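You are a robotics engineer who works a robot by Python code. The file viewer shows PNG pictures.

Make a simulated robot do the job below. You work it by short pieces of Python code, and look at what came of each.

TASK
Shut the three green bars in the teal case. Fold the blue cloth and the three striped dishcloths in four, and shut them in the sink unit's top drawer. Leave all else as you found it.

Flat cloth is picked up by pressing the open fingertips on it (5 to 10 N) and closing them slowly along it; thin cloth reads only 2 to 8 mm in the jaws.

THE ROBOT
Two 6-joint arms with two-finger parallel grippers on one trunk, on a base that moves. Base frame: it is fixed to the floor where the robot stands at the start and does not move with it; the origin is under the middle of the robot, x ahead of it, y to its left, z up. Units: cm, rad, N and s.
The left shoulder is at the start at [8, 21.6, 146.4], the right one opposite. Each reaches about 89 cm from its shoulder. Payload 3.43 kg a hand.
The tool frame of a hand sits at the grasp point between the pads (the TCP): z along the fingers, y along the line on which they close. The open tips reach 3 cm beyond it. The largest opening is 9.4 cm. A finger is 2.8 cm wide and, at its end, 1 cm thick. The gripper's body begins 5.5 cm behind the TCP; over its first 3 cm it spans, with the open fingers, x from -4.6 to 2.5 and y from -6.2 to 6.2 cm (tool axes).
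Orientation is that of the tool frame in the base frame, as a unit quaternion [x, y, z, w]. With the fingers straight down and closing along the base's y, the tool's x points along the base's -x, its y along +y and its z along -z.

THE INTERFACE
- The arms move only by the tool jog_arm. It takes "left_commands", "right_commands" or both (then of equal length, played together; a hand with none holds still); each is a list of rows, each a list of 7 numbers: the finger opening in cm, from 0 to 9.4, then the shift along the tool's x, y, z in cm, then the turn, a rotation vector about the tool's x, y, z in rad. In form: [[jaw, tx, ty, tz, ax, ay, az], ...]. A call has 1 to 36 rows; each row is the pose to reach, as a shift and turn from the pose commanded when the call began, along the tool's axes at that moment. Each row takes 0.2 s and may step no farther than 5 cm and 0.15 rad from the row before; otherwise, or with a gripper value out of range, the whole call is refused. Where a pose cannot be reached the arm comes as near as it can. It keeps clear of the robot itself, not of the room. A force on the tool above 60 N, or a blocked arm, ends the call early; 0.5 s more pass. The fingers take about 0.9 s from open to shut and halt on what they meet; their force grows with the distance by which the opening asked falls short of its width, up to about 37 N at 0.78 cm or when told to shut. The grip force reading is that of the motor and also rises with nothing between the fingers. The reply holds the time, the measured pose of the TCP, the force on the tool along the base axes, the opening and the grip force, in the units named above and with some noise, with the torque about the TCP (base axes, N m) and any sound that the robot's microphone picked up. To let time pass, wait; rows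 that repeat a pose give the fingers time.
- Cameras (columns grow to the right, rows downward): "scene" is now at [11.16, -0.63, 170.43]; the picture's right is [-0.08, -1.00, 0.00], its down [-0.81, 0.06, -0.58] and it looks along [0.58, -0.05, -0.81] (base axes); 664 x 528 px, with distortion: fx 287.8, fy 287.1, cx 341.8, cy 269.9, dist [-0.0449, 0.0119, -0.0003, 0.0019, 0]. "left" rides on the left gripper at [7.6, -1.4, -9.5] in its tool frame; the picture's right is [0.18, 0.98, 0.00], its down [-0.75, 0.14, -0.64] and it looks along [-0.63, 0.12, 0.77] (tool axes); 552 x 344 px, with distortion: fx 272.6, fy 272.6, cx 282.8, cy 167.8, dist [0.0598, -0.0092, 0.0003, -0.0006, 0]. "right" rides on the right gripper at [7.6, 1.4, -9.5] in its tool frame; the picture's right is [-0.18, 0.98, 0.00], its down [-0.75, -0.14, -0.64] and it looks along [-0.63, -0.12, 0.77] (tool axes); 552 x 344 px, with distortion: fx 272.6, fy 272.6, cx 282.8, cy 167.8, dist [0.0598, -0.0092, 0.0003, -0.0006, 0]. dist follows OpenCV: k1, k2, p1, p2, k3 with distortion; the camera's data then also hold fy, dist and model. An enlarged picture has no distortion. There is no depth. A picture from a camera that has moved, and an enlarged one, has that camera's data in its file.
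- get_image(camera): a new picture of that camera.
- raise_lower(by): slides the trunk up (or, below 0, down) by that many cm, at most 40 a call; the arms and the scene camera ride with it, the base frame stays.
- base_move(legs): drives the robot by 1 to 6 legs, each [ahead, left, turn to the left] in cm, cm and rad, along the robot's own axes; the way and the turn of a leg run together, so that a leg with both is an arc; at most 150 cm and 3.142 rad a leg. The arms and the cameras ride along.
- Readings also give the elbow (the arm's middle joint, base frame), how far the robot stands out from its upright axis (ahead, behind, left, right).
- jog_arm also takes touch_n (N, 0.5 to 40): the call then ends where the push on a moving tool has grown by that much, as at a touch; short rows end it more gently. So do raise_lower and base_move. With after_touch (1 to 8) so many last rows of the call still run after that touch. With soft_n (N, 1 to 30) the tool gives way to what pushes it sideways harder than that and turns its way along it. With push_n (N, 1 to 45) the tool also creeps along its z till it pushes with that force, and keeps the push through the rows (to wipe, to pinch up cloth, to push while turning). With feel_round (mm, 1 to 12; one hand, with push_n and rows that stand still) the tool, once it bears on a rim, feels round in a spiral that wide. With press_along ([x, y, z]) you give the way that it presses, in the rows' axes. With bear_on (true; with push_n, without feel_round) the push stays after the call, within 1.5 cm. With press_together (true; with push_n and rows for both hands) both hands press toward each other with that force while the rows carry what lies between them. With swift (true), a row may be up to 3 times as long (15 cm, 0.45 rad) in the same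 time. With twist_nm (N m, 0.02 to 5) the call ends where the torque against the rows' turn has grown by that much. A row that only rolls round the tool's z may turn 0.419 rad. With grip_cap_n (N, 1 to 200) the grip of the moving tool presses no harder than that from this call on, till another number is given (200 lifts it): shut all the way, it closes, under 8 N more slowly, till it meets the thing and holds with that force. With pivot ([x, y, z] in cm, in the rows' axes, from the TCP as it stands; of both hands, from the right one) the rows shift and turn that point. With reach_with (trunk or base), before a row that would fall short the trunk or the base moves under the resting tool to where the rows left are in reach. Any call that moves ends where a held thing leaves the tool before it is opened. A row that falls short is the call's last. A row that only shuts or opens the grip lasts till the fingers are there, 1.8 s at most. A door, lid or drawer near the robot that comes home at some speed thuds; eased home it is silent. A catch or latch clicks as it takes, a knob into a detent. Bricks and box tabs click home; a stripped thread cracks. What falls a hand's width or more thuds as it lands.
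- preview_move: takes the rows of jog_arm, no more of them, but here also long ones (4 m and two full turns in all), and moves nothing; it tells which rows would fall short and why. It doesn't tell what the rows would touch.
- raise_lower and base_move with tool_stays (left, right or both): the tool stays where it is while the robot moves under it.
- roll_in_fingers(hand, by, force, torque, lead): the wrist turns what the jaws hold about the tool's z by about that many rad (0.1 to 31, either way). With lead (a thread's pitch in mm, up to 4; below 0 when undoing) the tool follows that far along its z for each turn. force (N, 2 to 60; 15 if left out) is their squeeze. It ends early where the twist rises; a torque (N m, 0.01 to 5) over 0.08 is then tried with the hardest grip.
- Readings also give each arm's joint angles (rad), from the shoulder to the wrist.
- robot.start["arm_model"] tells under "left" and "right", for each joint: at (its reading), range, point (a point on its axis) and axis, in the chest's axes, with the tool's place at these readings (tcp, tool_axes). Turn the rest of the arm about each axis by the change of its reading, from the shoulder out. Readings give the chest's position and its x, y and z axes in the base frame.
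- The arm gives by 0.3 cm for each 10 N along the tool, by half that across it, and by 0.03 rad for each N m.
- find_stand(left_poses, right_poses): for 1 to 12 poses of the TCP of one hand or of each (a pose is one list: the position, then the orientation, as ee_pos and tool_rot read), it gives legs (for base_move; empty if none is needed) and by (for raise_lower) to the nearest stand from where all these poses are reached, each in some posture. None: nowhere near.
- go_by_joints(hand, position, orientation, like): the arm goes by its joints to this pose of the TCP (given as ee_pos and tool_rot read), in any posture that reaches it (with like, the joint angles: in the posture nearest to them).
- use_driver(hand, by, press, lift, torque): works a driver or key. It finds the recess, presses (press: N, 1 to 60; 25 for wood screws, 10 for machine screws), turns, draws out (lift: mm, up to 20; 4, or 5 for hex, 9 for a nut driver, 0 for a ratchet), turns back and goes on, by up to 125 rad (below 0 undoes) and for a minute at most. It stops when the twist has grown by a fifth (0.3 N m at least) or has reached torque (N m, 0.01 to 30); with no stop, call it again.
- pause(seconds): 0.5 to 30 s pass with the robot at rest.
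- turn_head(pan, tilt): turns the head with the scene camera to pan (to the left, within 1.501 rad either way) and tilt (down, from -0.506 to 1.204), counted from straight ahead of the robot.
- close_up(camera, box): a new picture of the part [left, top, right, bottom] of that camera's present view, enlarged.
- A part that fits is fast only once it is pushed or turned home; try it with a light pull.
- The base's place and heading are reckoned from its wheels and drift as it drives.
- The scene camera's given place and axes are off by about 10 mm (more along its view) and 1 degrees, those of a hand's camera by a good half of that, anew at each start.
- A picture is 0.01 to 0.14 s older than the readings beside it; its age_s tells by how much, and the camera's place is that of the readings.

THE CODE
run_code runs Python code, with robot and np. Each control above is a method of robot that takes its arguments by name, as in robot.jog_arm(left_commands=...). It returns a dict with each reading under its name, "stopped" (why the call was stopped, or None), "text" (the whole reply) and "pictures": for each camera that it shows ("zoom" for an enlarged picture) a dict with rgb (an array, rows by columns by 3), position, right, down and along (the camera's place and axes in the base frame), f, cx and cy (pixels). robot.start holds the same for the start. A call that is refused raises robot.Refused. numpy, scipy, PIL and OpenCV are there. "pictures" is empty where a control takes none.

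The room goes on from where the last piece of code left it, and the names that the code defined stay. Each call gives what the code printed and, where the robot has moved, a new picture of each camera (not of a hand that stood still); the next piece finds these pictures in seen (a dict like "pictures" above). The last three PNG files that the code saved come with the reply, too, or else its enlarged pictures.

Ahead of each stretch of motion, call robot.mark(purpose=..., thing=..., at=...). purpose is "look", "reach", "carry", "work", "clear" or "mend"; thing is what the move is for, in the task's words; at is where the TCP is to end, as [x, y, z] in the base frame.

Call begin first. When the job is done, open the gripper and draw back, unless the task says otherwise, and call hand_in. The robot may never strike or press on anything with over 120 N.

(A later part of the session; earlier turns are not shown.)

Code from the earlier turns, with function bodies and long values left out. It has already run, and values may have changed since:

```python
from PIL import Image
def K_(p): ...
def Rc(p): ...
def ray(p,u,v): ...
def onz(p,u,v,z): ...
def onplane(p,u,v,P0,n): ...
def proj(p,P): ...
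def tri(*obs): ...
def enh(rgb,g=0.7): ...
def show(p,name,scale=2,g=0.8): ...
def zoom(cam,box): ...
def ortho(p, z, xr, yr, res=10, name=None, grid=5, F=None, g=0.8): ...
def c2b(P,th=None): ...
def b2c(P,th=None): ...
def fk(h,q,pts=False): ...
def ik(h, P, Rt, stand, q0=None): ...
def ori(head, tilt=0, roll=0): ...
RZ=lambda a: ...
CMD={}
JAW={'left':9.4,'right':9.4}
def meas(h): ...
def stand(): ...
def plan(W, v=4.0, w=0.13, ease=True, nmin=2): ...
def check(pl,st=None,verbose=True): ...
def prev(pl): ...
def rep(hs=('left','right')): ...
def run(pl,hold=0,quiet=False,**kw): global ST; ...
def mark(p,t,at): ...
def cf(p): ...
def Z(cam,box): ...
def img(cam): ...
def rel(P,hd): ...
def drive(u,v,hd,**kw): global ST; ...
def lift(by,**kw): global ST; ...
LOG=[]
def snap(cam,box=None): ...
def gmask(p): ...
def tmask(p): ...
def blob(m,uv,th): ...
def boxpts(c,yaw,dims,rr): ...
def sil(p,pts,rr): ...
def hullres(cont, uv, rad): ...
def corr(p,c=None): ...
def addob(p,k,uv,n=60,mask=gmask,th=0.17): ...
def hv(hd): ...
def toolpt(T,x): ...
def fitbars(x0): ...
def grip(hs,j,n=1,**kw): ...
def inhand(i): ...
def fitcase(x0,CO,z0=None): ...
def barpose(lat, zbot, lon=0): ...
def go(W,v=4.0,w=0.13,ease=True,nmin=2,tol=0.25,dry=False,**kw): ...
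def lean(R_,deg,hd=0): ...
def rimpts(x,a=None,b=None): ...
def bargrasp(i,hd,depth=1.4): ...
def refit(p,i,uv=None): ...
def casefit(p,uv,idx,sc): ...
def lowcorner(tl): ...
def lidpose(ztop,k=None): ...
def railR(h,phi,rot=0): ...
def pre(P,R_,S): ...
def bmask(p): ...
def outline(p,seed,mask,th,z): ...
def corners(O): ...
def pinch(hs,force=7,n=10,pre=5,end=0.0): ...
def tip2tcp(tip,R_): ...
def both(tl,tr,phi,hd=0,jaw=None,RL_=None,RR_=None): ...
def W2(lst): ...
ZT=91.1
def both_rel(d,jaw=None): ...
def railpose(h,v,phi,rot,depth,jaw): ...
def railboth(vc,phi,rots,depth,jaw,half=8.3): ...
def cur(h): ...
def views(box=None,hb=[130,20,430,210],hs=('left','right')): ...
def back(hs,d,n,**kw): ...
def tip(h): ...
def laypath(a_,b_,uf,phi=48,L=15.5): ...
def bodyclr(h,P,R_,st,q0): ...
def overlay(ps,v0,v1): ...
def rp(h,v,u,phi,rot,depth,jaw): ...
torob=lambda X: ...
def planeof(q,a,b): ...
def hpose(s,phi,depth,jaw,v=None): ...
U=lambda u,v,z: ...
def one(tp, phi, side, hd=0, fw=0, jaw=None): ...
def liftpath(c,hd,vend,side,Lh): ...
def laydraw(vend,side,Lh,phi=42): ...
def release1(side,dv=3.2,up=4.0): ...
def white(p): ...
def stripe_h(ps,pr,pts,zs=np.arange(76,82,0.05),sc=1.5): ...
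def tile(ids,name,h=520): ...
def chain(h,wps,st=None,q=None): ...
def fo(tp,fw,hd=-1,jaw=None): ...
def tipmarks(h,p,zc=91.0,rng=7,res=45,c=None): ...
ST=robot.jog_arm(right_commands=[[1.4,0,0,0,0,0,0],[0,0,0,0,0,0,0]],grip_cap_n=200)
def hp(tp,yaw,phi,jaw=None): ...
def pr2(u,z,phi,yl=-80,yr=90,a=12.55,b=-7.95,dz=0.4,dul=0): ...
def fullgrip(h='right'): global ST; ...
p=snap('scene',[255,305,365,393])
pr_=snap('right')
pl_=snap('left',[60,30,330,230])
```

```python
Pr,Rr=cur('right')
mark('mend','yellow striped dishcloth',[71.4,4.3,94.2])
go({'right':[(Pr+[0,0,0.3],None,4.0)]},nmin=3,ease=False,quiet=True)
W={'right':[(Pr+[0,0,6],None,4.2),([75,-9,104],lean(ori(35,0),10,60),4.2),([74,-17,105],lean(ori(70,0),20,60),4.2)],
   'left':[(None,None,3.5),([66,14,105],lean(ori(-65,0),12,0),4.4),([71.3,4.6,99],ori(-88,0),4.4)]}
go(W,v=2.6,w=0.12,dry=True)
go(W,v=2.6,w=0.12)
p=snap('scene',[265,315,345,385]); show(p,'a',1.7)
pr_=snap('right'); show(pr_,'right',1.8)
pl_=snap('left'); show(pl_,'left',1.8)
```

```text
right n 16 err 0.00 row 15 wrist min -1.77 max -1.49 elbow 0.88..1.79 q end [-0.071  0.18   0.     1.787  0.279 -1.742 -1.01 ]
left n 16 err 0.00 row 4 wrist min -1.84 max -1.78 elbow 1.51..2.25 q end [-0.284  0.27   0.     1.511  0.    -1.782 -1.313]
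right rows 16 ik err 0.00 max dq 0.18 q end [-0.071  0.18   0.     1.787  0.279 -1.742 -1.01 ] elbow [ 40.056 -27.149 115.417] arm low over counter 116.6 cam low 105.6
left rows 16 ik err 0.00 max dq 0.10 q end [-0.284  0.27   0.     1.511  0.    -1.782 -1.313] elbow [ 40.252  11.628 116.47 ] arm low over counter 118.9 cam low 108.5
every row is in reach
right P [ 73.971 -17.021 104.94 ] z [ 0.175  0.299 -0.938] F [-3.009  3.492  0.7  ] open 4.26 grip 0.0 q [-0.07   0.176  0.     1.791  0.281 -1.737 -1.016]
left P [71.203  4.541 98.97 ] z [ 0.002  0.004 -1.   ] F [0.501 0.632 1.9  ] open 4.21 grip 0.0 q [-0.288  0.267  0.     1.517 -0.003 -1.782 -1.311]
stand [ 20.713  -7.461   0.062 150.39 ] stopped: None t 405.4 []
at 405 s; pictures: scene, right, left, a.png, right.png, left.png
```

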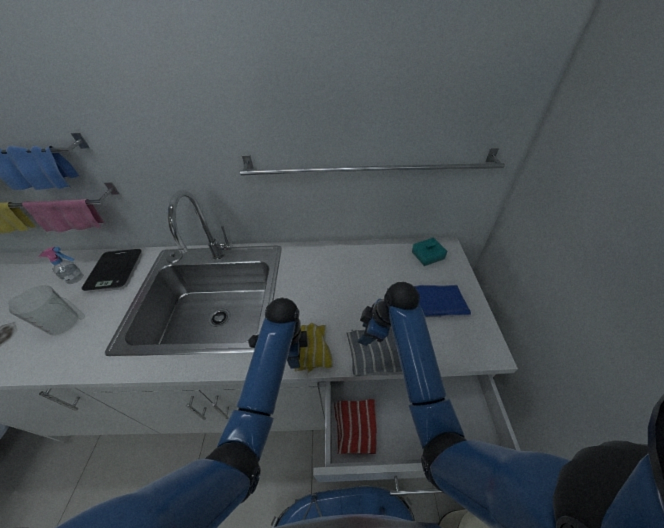

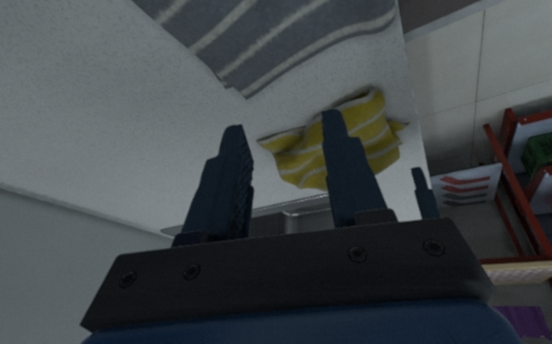

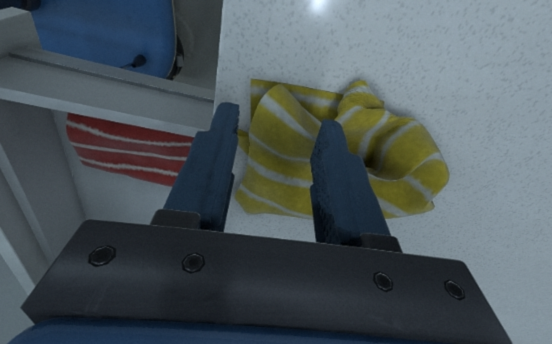

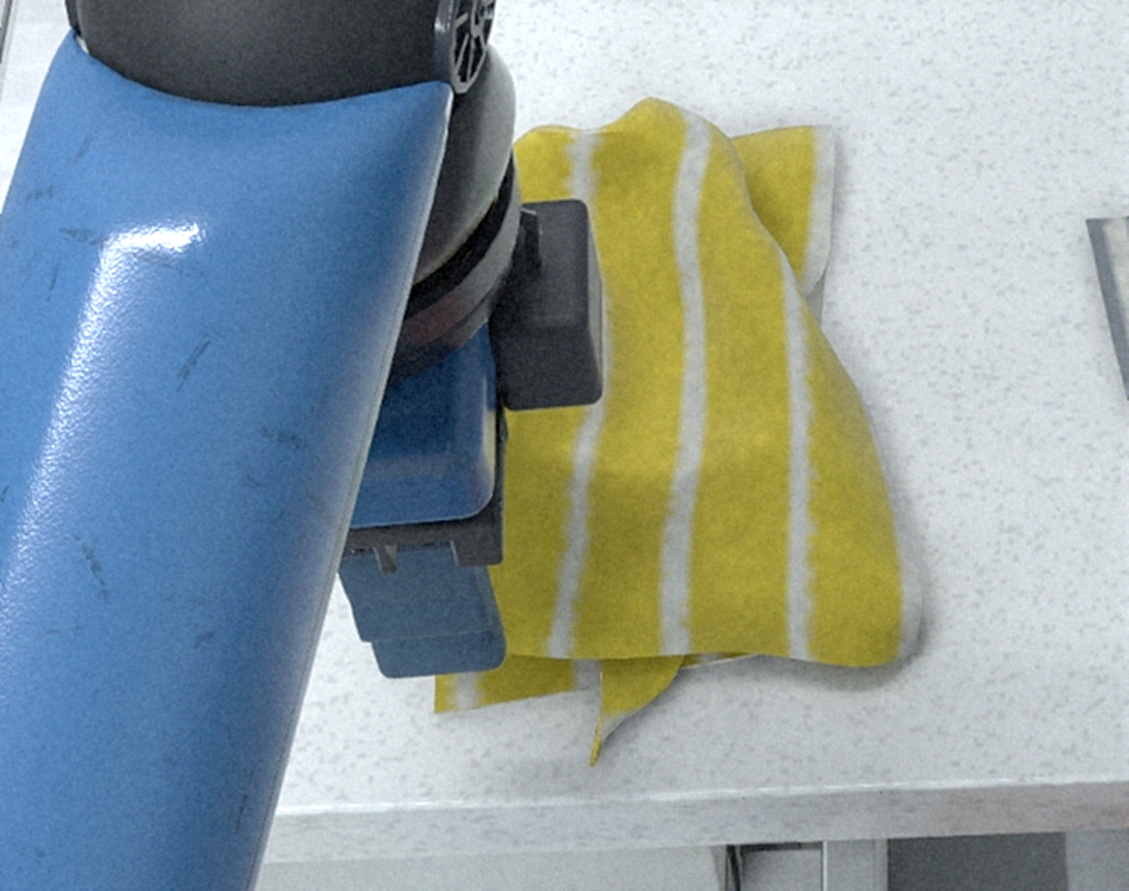

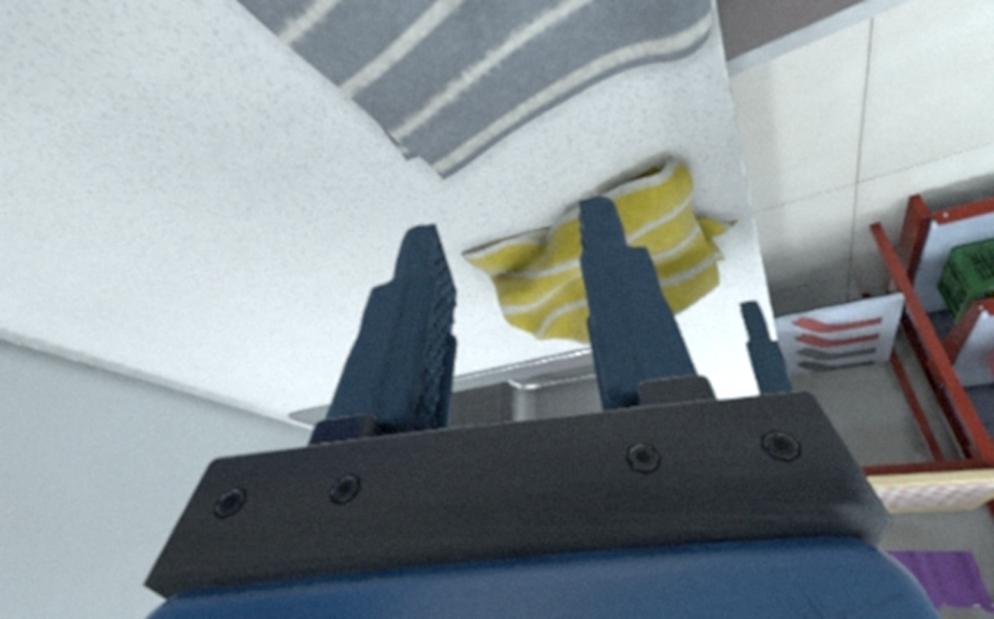

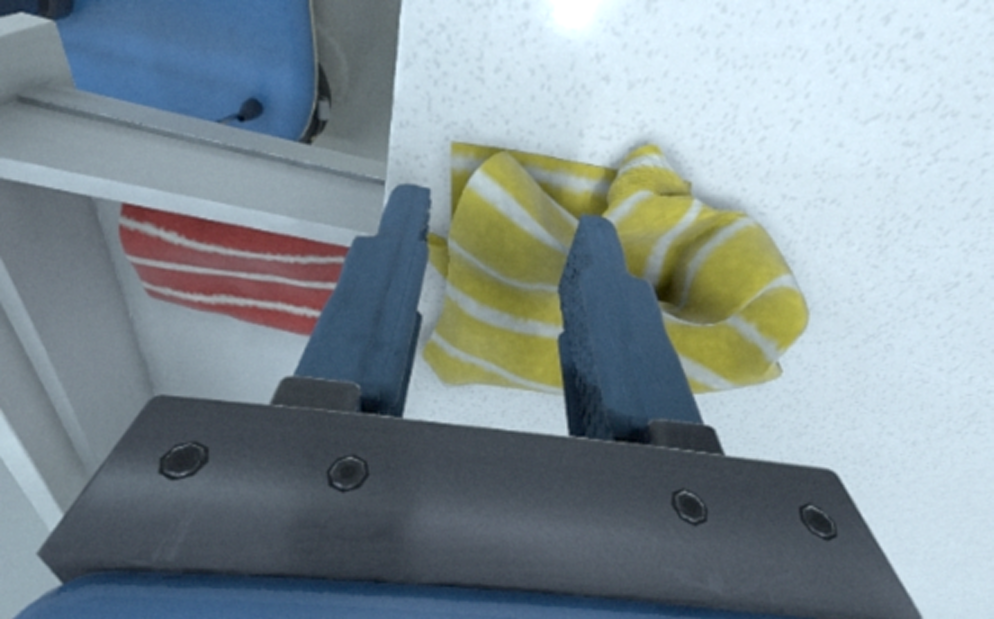

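```python
ps,pr_,pl_=[corr(x) for x in LOG[-3:]]
print('tip',tri((ps,594/1.7,765/1.7),(pr_,738/1.8,221/1.8)))
z1=snap('scene',[295,358,325,382]); show(z1,'a',1.4); ortho(corr(z1),91.0,(65,74),(-5,7),res=70,name='o1',grid=1)
z2=snap('right',[360,85,440,155]); show(z2,'right',1.6)
```

```text
tip (array([67.804,  1.506, 91.022]), [0.06, 0.06])
at 405 s; pictures: a.png, o1.png, right.png
```

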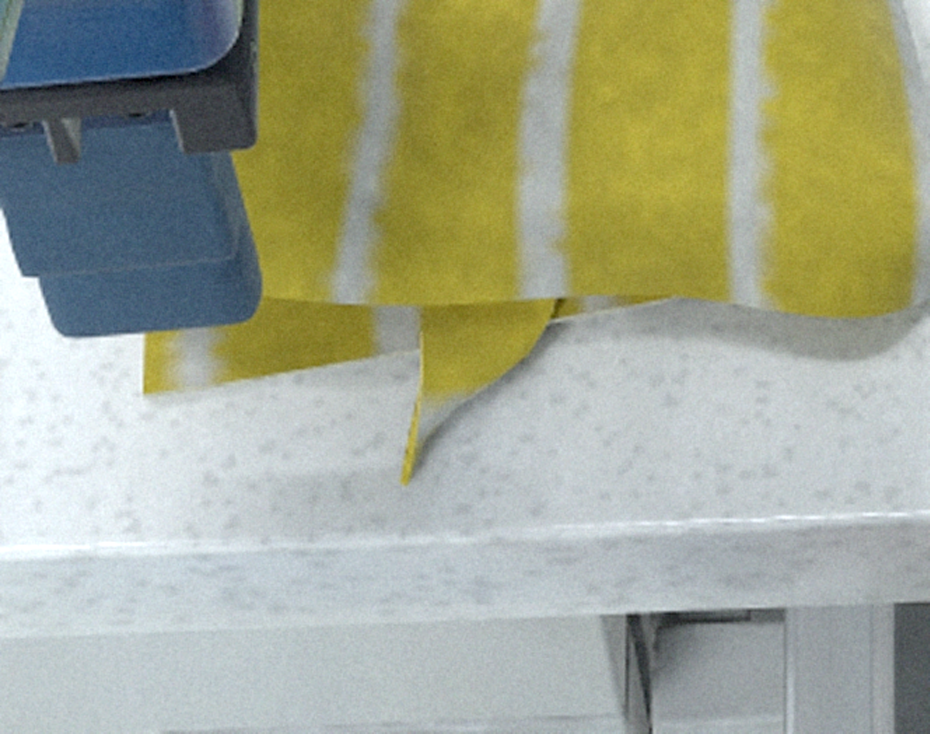

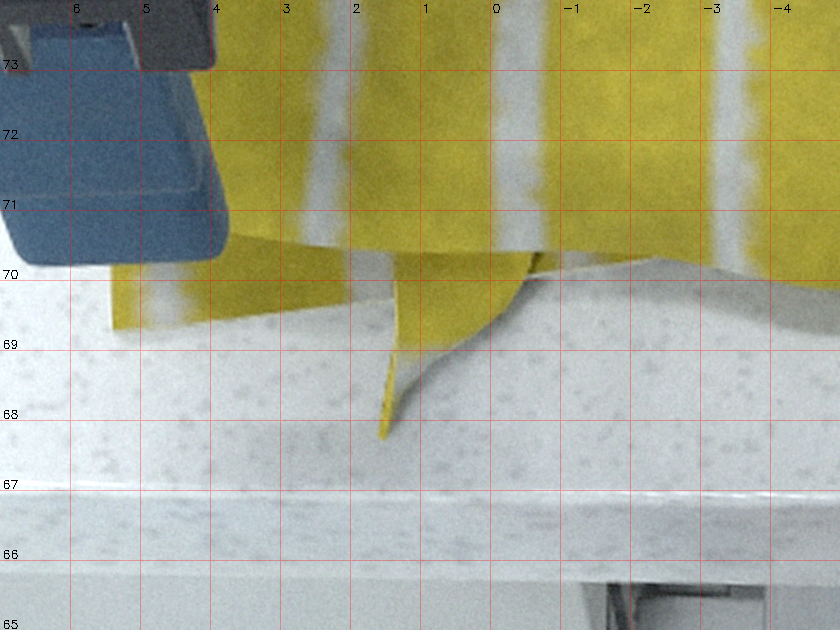

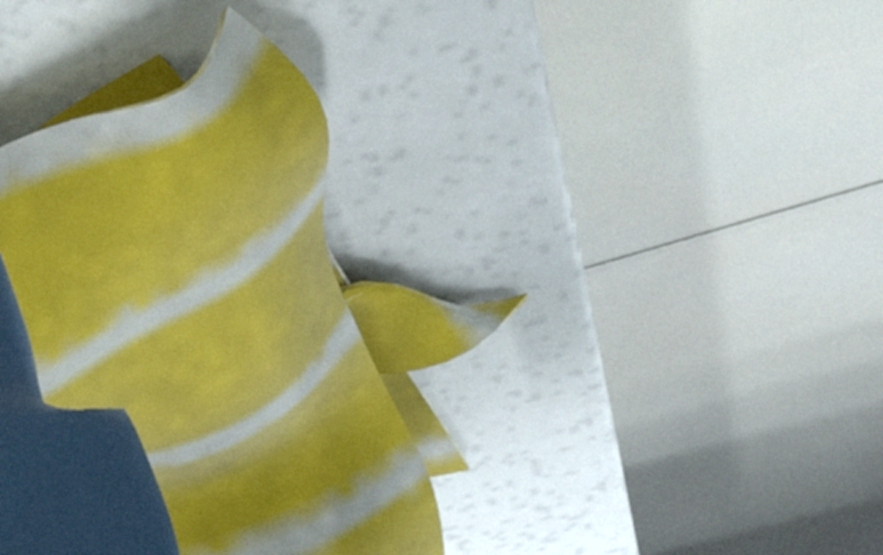

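```python
W={'left':[([69,2,98.3],ori(-30,0),3.2),([68.25,1.1,96.8],ori(0,0),3.0),([68.25,1.1,94.45],ori(0,0),3.0)]}
mark('mend','yellow striped dishcloth',[68.25,1.1,94.2])
go(W,v=1.6,w=0.13)
pinch(['left'],force=5,n=2,pre=3); fullgrip('left')
pl_=snap('left',[130,20,430,210]); show(pl_,'left',1.7)
z2=snap('right',[300,50,460,190]); show(z2,'right',1.8)
```

```text
left P [68.168  1.078 94.4  ] z [-0.004  0.004 -1.   ] F [ 2.106 -0.118  3.7  ] open 2.92 grip 0.0 q [-0.382  0.208  0.     1.456 -0.003 -1.667  0.314]
stand [ 20.722  -7.472   0.062 150.39 ] stopped: None t 409.3 []
left P [68.207  1.072 94.48 ] z [-0.002  0.004 -1.   ] F [2.364 0.247 4.9  ] open 0.55 grip 3.9 q [-0.382  0.208  0.     1.456 -0.002 -1.667  0.314]
stand [ 20.702  -7.469   0.062 150.39 ] stopped: None t 415.8 []
left P [68.207  1.072 94.41 ] z [-0.004  0.004 -1.   ] F [3.041 0.043 3.3  ] open 0.12 grip 37.5 q [-0.382  0.209  0.     1.454 -0.002 -1.665  0.314]
stand [ 20.702  -7.469   0.062 150.39 ] stopped: None t 417.0 []
at 417 s; pictures: scene, left, left.png, right.png
```

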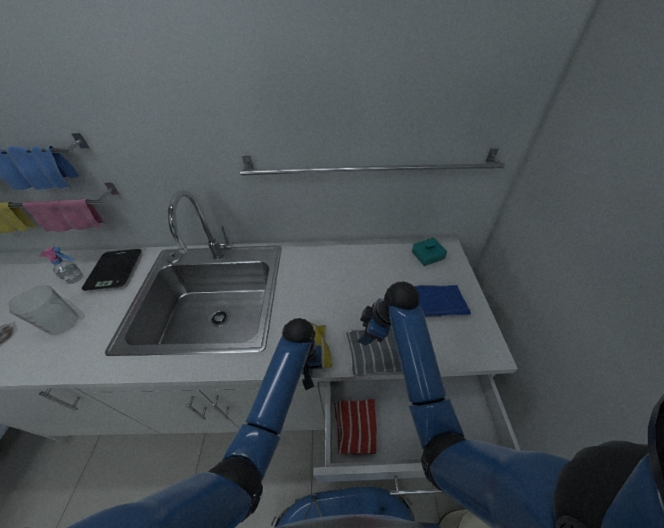

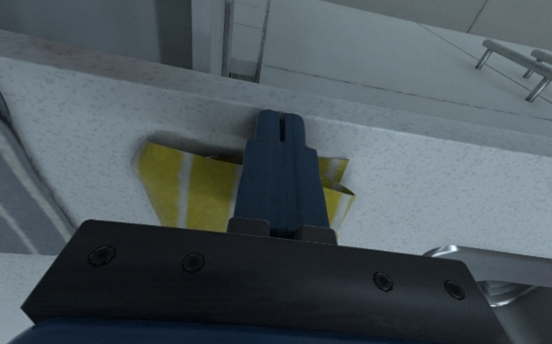

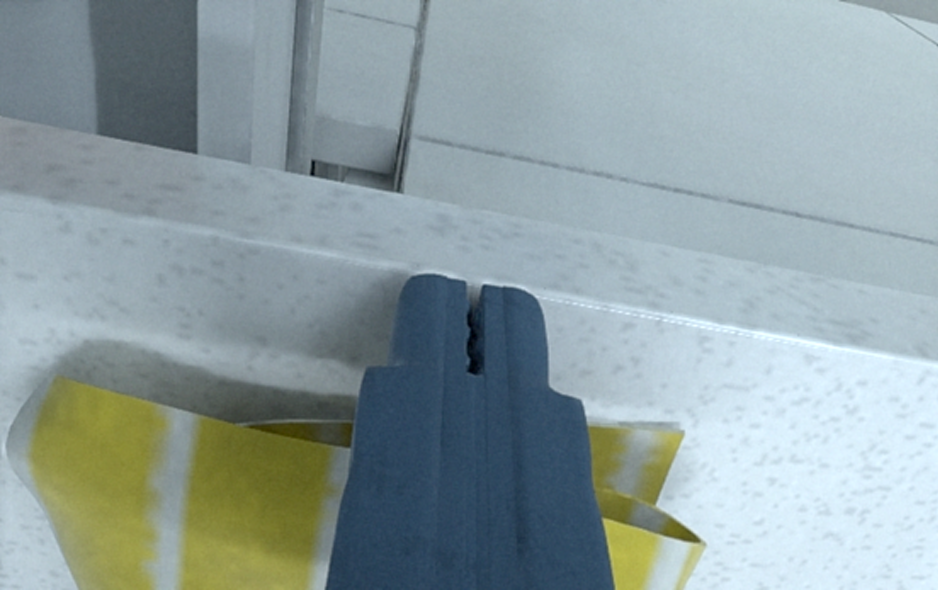

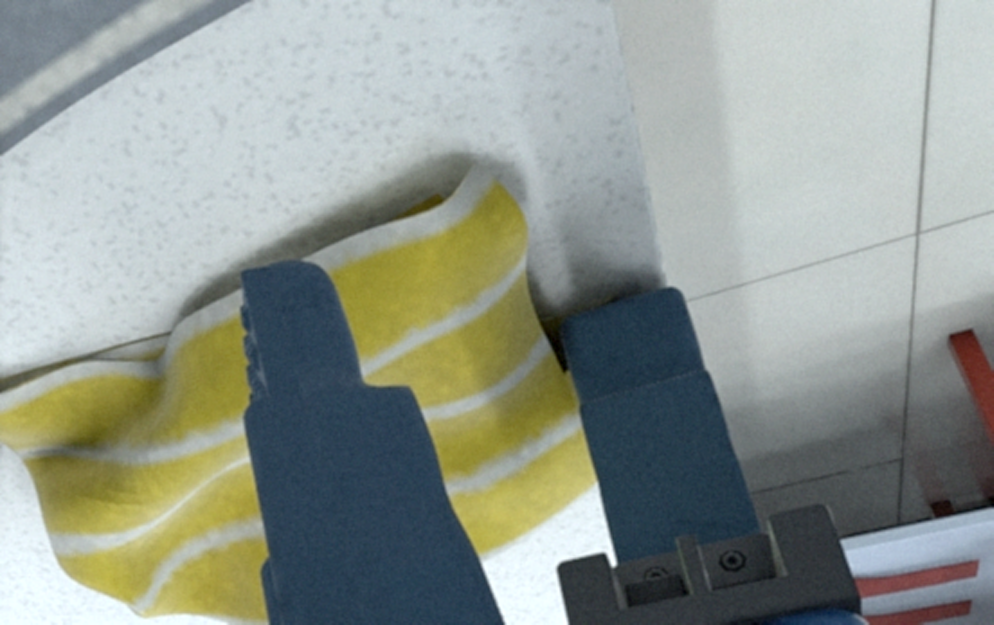

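```python
CMD.clear()
W={'left':[([67.6,4,96.3],ori(-10,0),0),([68.3,9.5,97.3],ori(-40,0),0),([69.5,14,97.3],ori(-65,0),0)]}
mark('mend','yellow striped dishcloth',W['left'][-1][0])
go(W,v=1.4,w=0.11)
p=snap('scene',[255,310,355,390]); show(p,'a',1.7)
z2=snap('right',[230,40,460,220]); show(z2,'right',1.9)
pl_=snap('left'); show(pl_,'left',1.7)
```

```text
left P [69.428 14.016 97.17 ] z [ 0.008 -0.006 -1.   ] F [0.477 1.141 1.7  ] open 0.09 grip 36.6 q [-0.072  0.176  0.     1.583  0.005 -1.752 -1.119]
stand [ 20.743  -7.465   0.062 150.39 ] stopped: None t 419.9 []
at 420 s; pictures: scene, left, a.png, right.png, left.png
```

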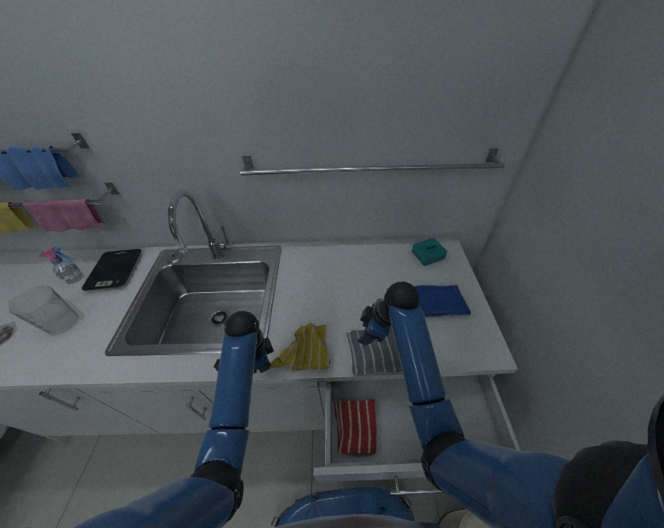

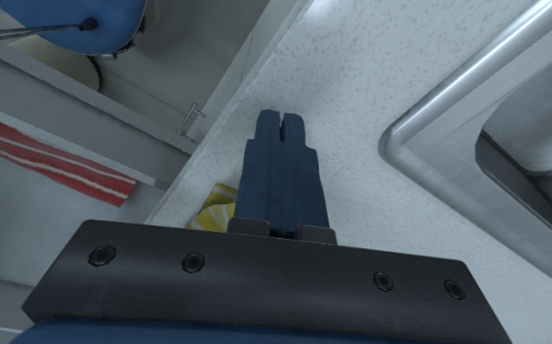

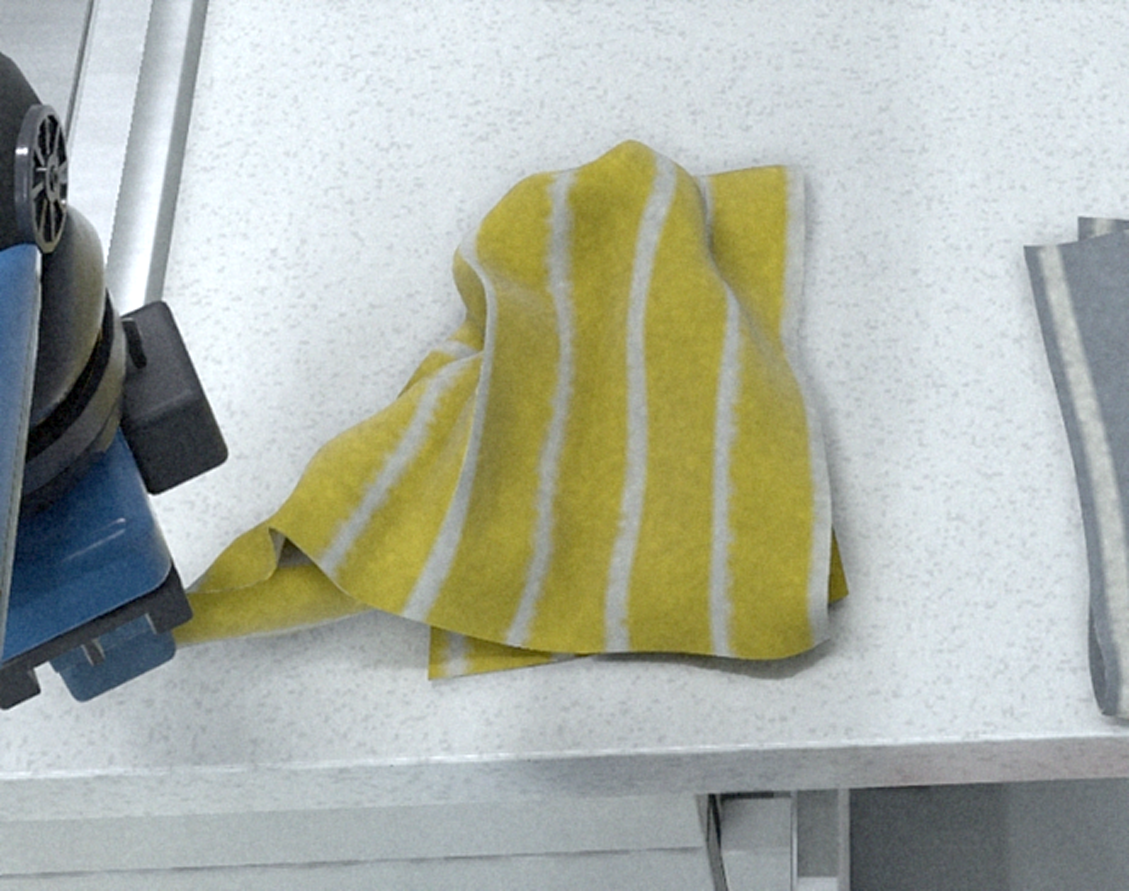

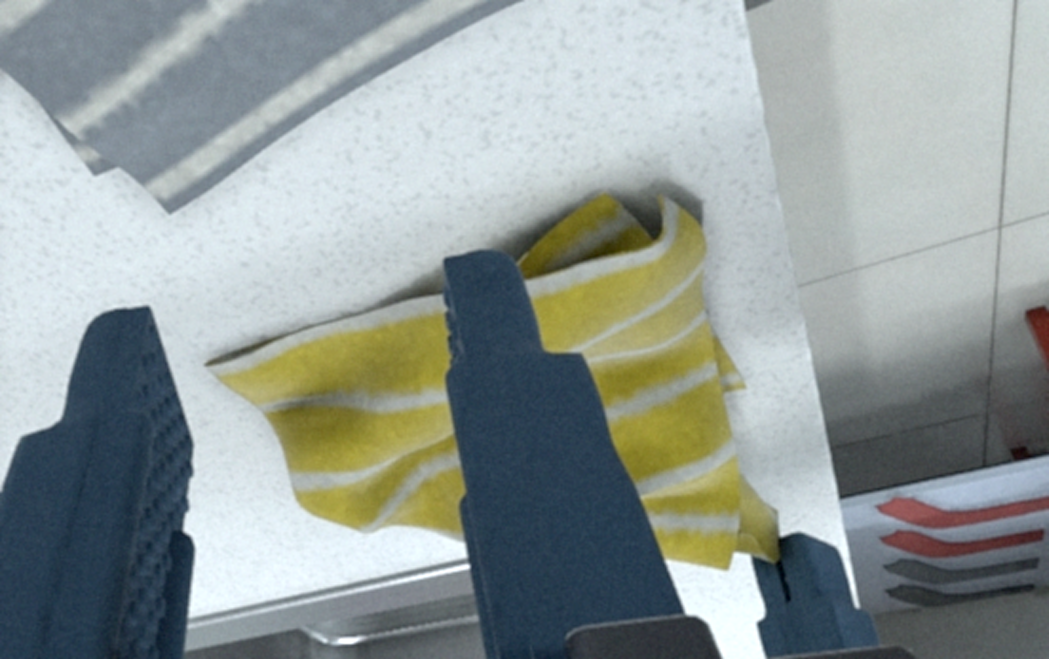

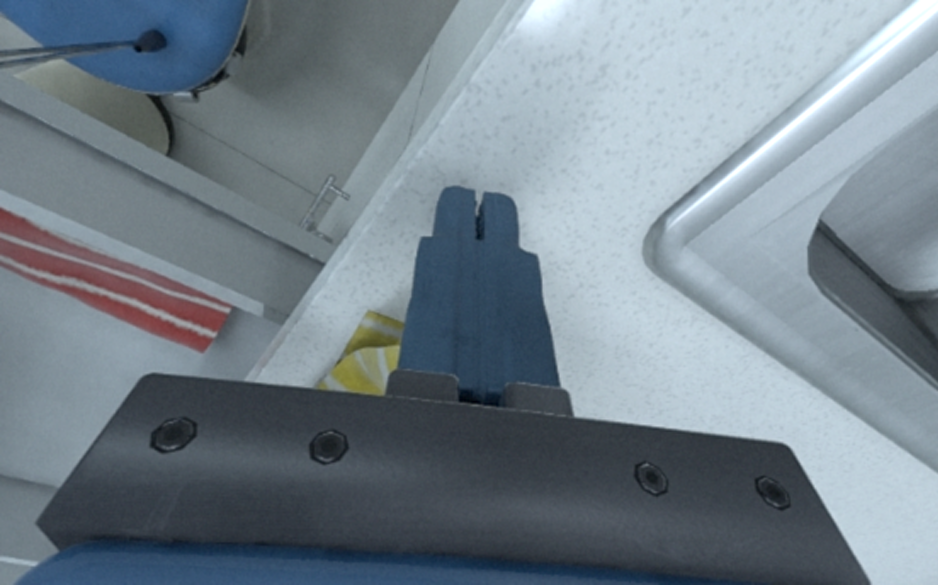

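```python
ps,pr_,pl_=[corr(x) for x in LOG[-3:]]
for nm,a,b in [('s8',(722,657),(706,250)),('s7',(617,652),(704,315)),('s6',(518,643),(716,368)),('s5',(413,617),(731,447)),('Aright',(848,594),(607,193)),('Aleft',(429,679),(745,387)),('s9',(818,645),(668,198))]:
    print(nm,tri((ps,a[0]/1.7,a[1]/1.7),(pr_,b[0]/1.9,b[1]/1.9)))
print('corner tip on counter',onz(pr_,660/1.9,196/1.9,91.0))
z2=snap('right',[335,75,405,140]); show(z2,'right',1.9)
z1=snap('scene',[305,355,340,383]); show(z1,'a',1.4)
```

```text
s8 (array([69.153, -2.143, 91.347]), [0.12, 0.12])
s7 (array([69.642,  0.817, 91.332]), [0.05, 0.05])
s6 (array([69.862,  3.513, 91.663]), [0.0, 0.0])
s5 (array([70.12 ,  6.222, 93.213]), [0.06, 0.06])
Aright (array([70.992, -5.638, 91.098]), [0.02, 0.02])
Aleft (array([69.213,  5.994, 91.159]), [0.02, 0.02])
s9 (array([69.543, -4.757, 91.209]), [0.01, 0.01])
corner tip on counter [69.741 -4.705 91.   ]
at 420 s; pictures: right.png, a.png
```

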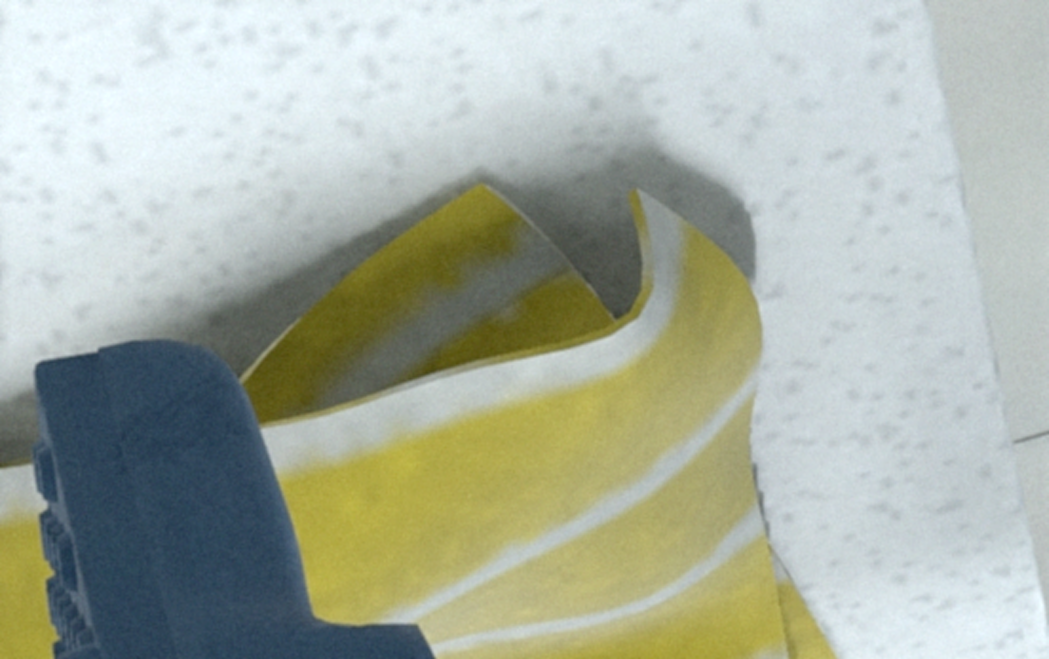

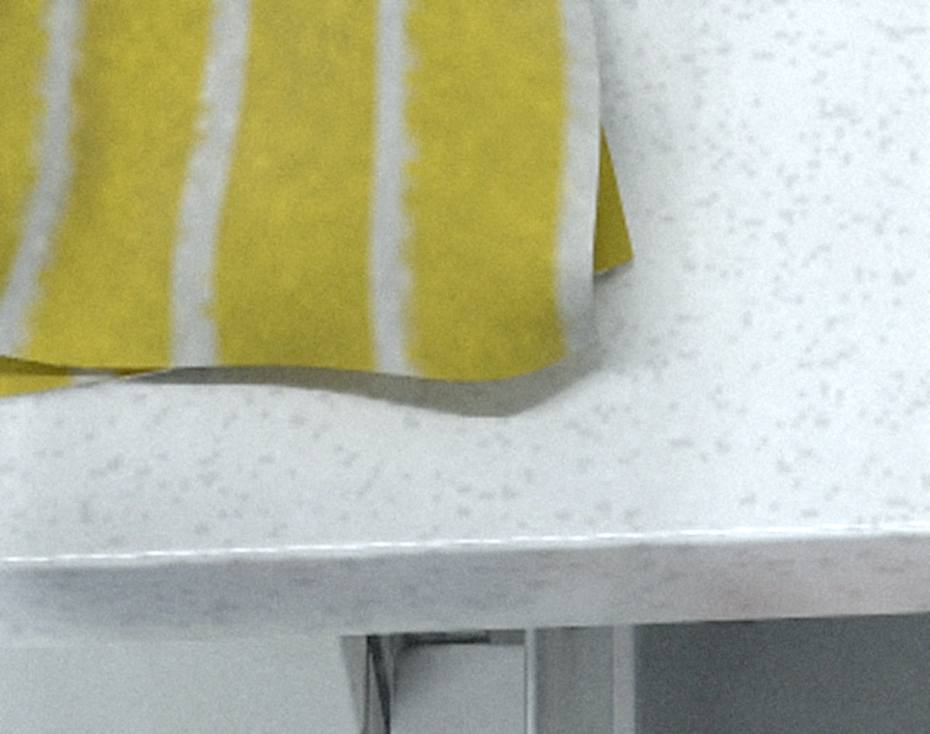

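```python
W={'right':[([71.5,-8,100.5],lean(ori(90,0),6,70),3.6),([69.55,-3.5,97.6],ori(98,0),3.1)]}
go(W,v=2.2,w=0.12,dry=True)
mark('mend','yellow striped dishcloth',[69.55,-3.5,94.2])
go(W,v=2.2,w=0.12)
pr_=snap('right'); show(pr_,'right',1.7); Image.fromarray(tipmarks('right',pr_,rng=5,res=65)).save('o1.png')
```

```text
right n 9 err 0.00 row 8 wrist min -1.76 max -1.72 elbow 1.40..1.78 q end [-0.502  0.317  0.     1.4    0.    -1.717 -1.146]
right rows 9 ik err 0.00 max dq 0.07 q end [-0.502  0.317  0.     1.4    0.    -1.717 -1.146] elbow [ 42.556 -20.579 117.125] arm low over counter 117.9 cam low 107.1
every row is in reach
right P [69.524 -3.437 97.63 ] z [-0.006  0.003 -1.   ] F [-1.651  0.453 -1.1  ] open 3.27 grip 0.1 q [-0.501  0.319  0.     1.4    0.005 -1.721 -1.143]
stand [ 20.722  -7.472   0.062 150.39 ] stopped: None t 422.2 []
at 422 s; pictures: scene, right, right.png, o1.png
```

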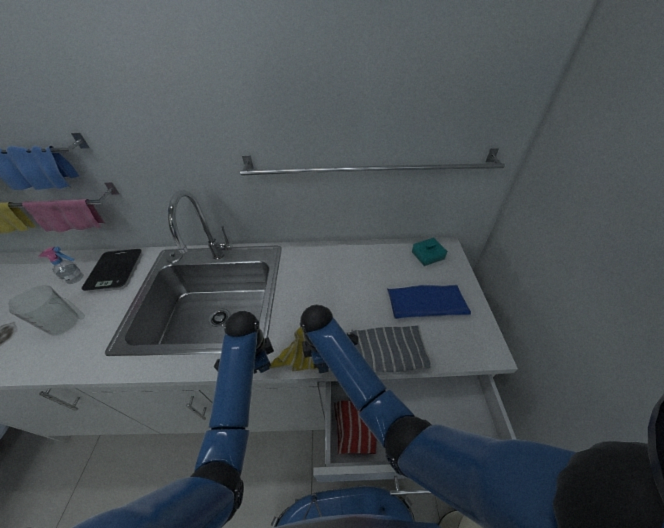

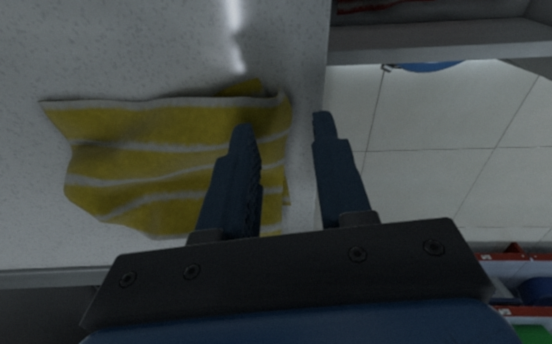

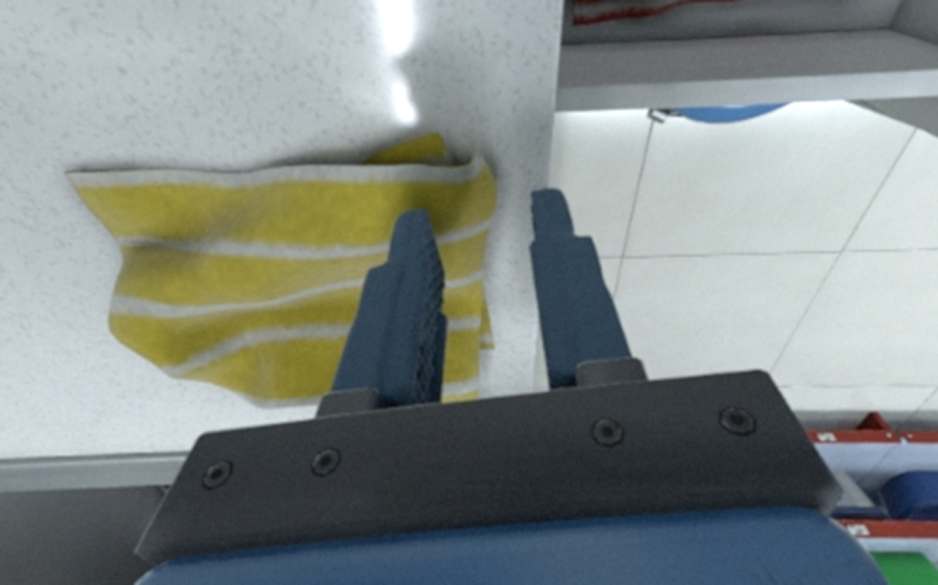

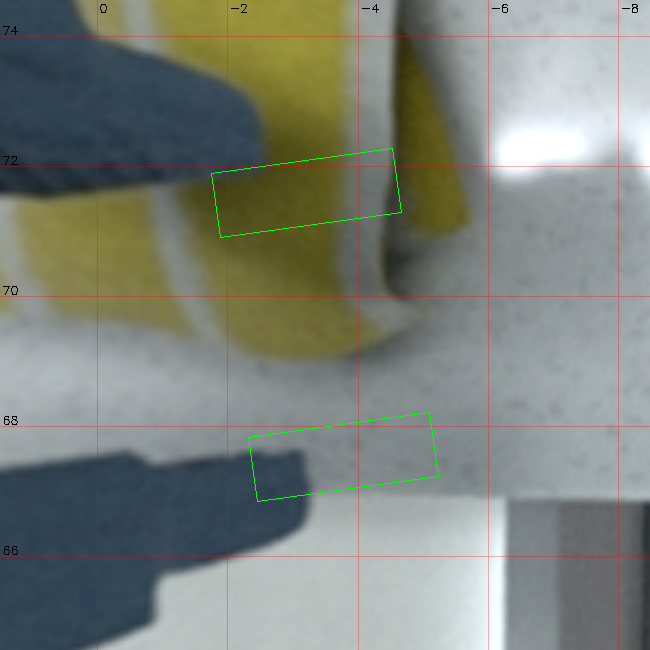

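```python
go({'right':[([69.7,-3.55,94.55],ori(98,0),3.27)]},v=1.2)
pinch(['right'],force=7,n=2,pre=3); fullgrip('right')
pr_=snap('right',[130,20,430,210]); show(pr_,'right',1.7)
p=snap('scene',[255,310,355,390]); show(p,'a',1.7)
```

```text
right P [69.653 -3.518 94.57 ] z [-0.006  0.003 -1.   ] F [-1.216 -0.017  3.4  ] open 3.27 grip 0.2 q [-0.499  0.323  0.     1.299  0.005 -1.625 -1.147]
stand [ 20.735  -7.454   0.062 150.39 ] stopped: None t 423.1 []
right P [69.716 -3.507 94.45 ] z [ 0.001  0.004 -1.   ] F [-0.419  0.57   7.1  ] open 0.0 grip 12.5 q [-0.499  0.323  0.     1.293  0.002 -1.614 -1.15 ]
stand [ 20.654  -7.452   0.062 150.39 ] stopped: None t 434.1 []
right P [69.801 -3.48  94.56 ] z [ 0.003  0.003 -1.   ] F [-0.533  0.486  1.5  ] open 0.0 grip 28.9 q [-0.499  0.323  0.     1.297  0.002 -1.616 -1.15 ]
stand [ 20.713  -7.461   0.062 150.39 ] stopped: None t 436.9 []
at 437 s; pictures: scene, right, right.png, a.png
```

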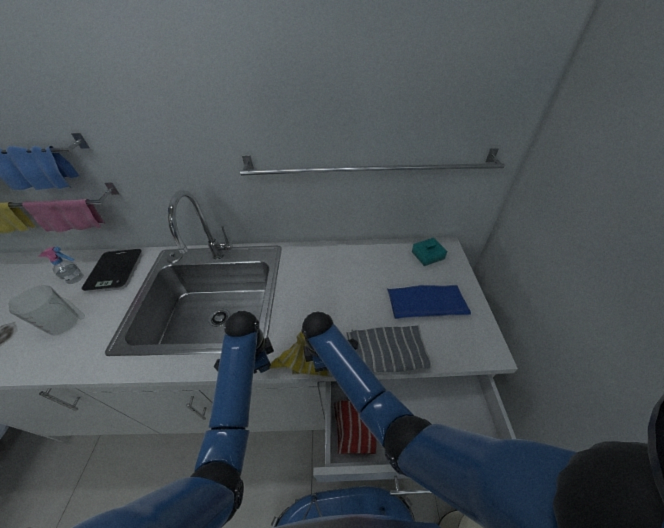

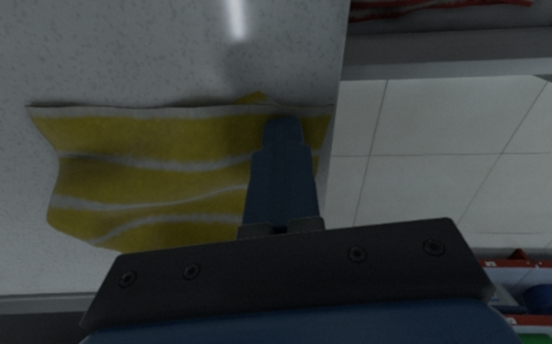

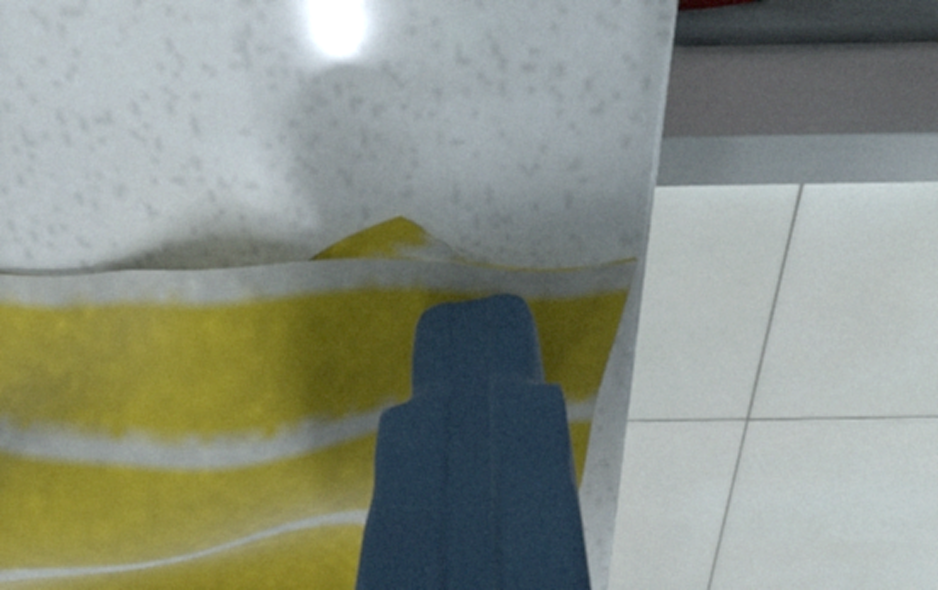

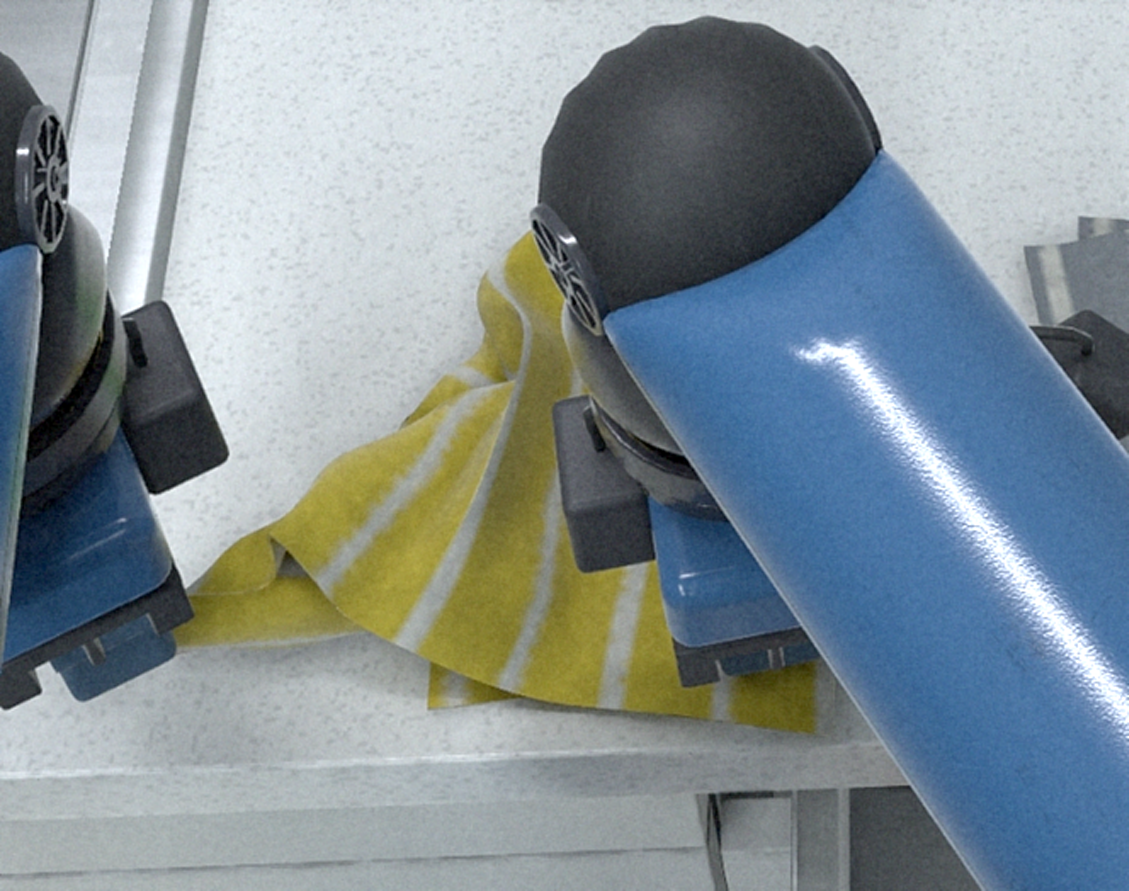

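```python
CMD.clear()
Pr,Rr=cur('right')
# reach check for the level grip
q=chain('right',[hp([66.4,-3.6,91.0],90,72,2.6),hp([62,-3.6,91.5],90,72,2.6)])
print(bodyclr('right',*hp([66.4,-3.6,91.0],90,72)[:2],stand(),q)[:2],bodyclr('right',*hp([62.5,-3.6,91.3],90,72)[:2],stand(),q)[:2])
W={'right':[hp([66.5,-3.8,95],94,15,1.5),hp([63.5,-3.9,94],92,45,2.8),hp([62.8,-3.9,91.9],90,72,2.8),hp([66.4,-3.9,91.0],90,72,2.8)]}
go(W,v=1.6,w=0.11,dry=True);
```

```text
[63.5 -3.6 91.9] err 0.00 [-1.   -0.08  0.    1.25 -1.45 -0.99  0.28]
[59.1 -3.6 92.4] err 0.00 [-1.14 -0.14  0.    1.33 -1.39 -1.12  0.28]
(np.float64(18.5), array([ 16. ,  -9.3, 106.1])) (np.float64(16.6), array([ 15.3,  -6.4, 104.1]))
right n 17 err 0.00 row 12 wrist min -1.63 max -0.98 elbow 1.26..1.78 q end [-0.991 -0.089  0.     1.261 -1.448 -0.983  0.277]
right rows 17 ik err 0.00 max dq 0.22 q end [-0.991 -0.089  0.     1.261 -1.448 -0.983  0.277] elbow [ 30.249 -28.074 113.979] arm low over counter 115.4 cam low 94.9
right hand would fall short: row 13, 14 (row 13: the arm would meet the robot's body; short by 0.5 cm and 0.052 rad; another posture of the arm reaches the last pose; with reach_with the robot looks for a place from which the rows are in reach)
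at 437 s; pictures: scene
```

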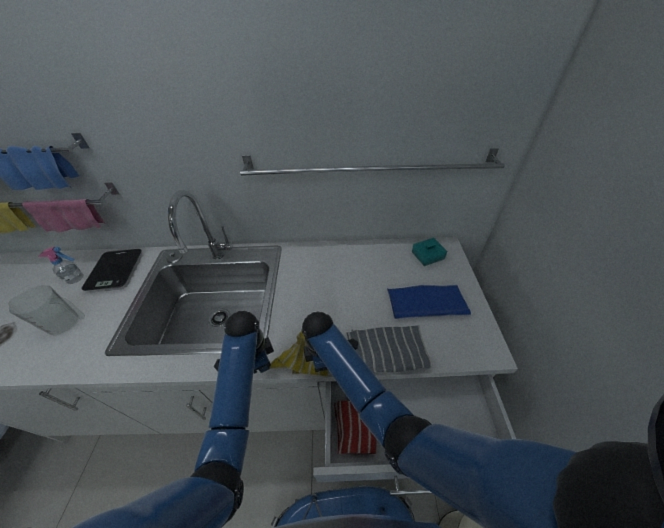

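```python
def sand(tp,hd,phi,jaw=None):
    R_=lean(ori(90+hd,0),phi,hd); return (tip2tcp(tp,R_),R_,jaw)
W={'right':[sand([66.5,-3.9,94.5],14,14,1.5),sand([63.8,-4.8,93.8],18,42,3.0),sand([63.0,-5.0,91.9],20,66,3.0),sand([66.3,-3.8,91.0],20,66,3.0)]}
go(W,v=1.6,w=0.11,dry=True)
Pr,Rr=cur('right'); d=Rr.T@np.array([-2.7,0,0]); d[2]=0
rows=[[0,0,0,0,0,0,0]]*2+[[0,*(d*t),0,0,0] for t in np.linspace(0,1,8)[1:]]
mark('mend','yellow striped dishcloth',Pr+[-2.7,0,0])
ST=robot.jog_arm(right_commands=rows,push_n=6); CMD.pop('right',None); rep(['right'])
pr_=snap('right',[130,20,430,210]); show(pr_,'right',1.7)
p=snap('scene',[255,320,355,400]); show(p,'a',1.7)
```

```text
right n 16 err 0.00 row 15 wrist min -1.63 max -0.45 elbow 1.33..1.84 q end [-0.761 -0.244  0.     1.485 -1.287 -0.449 -0.107]
right rows 16 ik err 0.00 max dq 0.31 q end [-0.761 -0.244  0.     1.485 -1.287 -0.449 -0.107] elbow [ 26.499 -32.276 114.342] arm low over counter 115.4 cam low 96.1
every row is in reach
right P [67.144 -3.46  94.45 ] z [ 0.001 -0.001 -1.   ] F [-0.099  0.015  7.4  ] open 0.0 grip 29.0 q [-0.532  0.258  0.     1.386 -0.003 -1.642 -1.117]
stand [ 20.651  -7.471   0.062 150.4  ] stopped: None t 439.0 []
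at 439 s; pictures: scene, right, right.png, a.png
```

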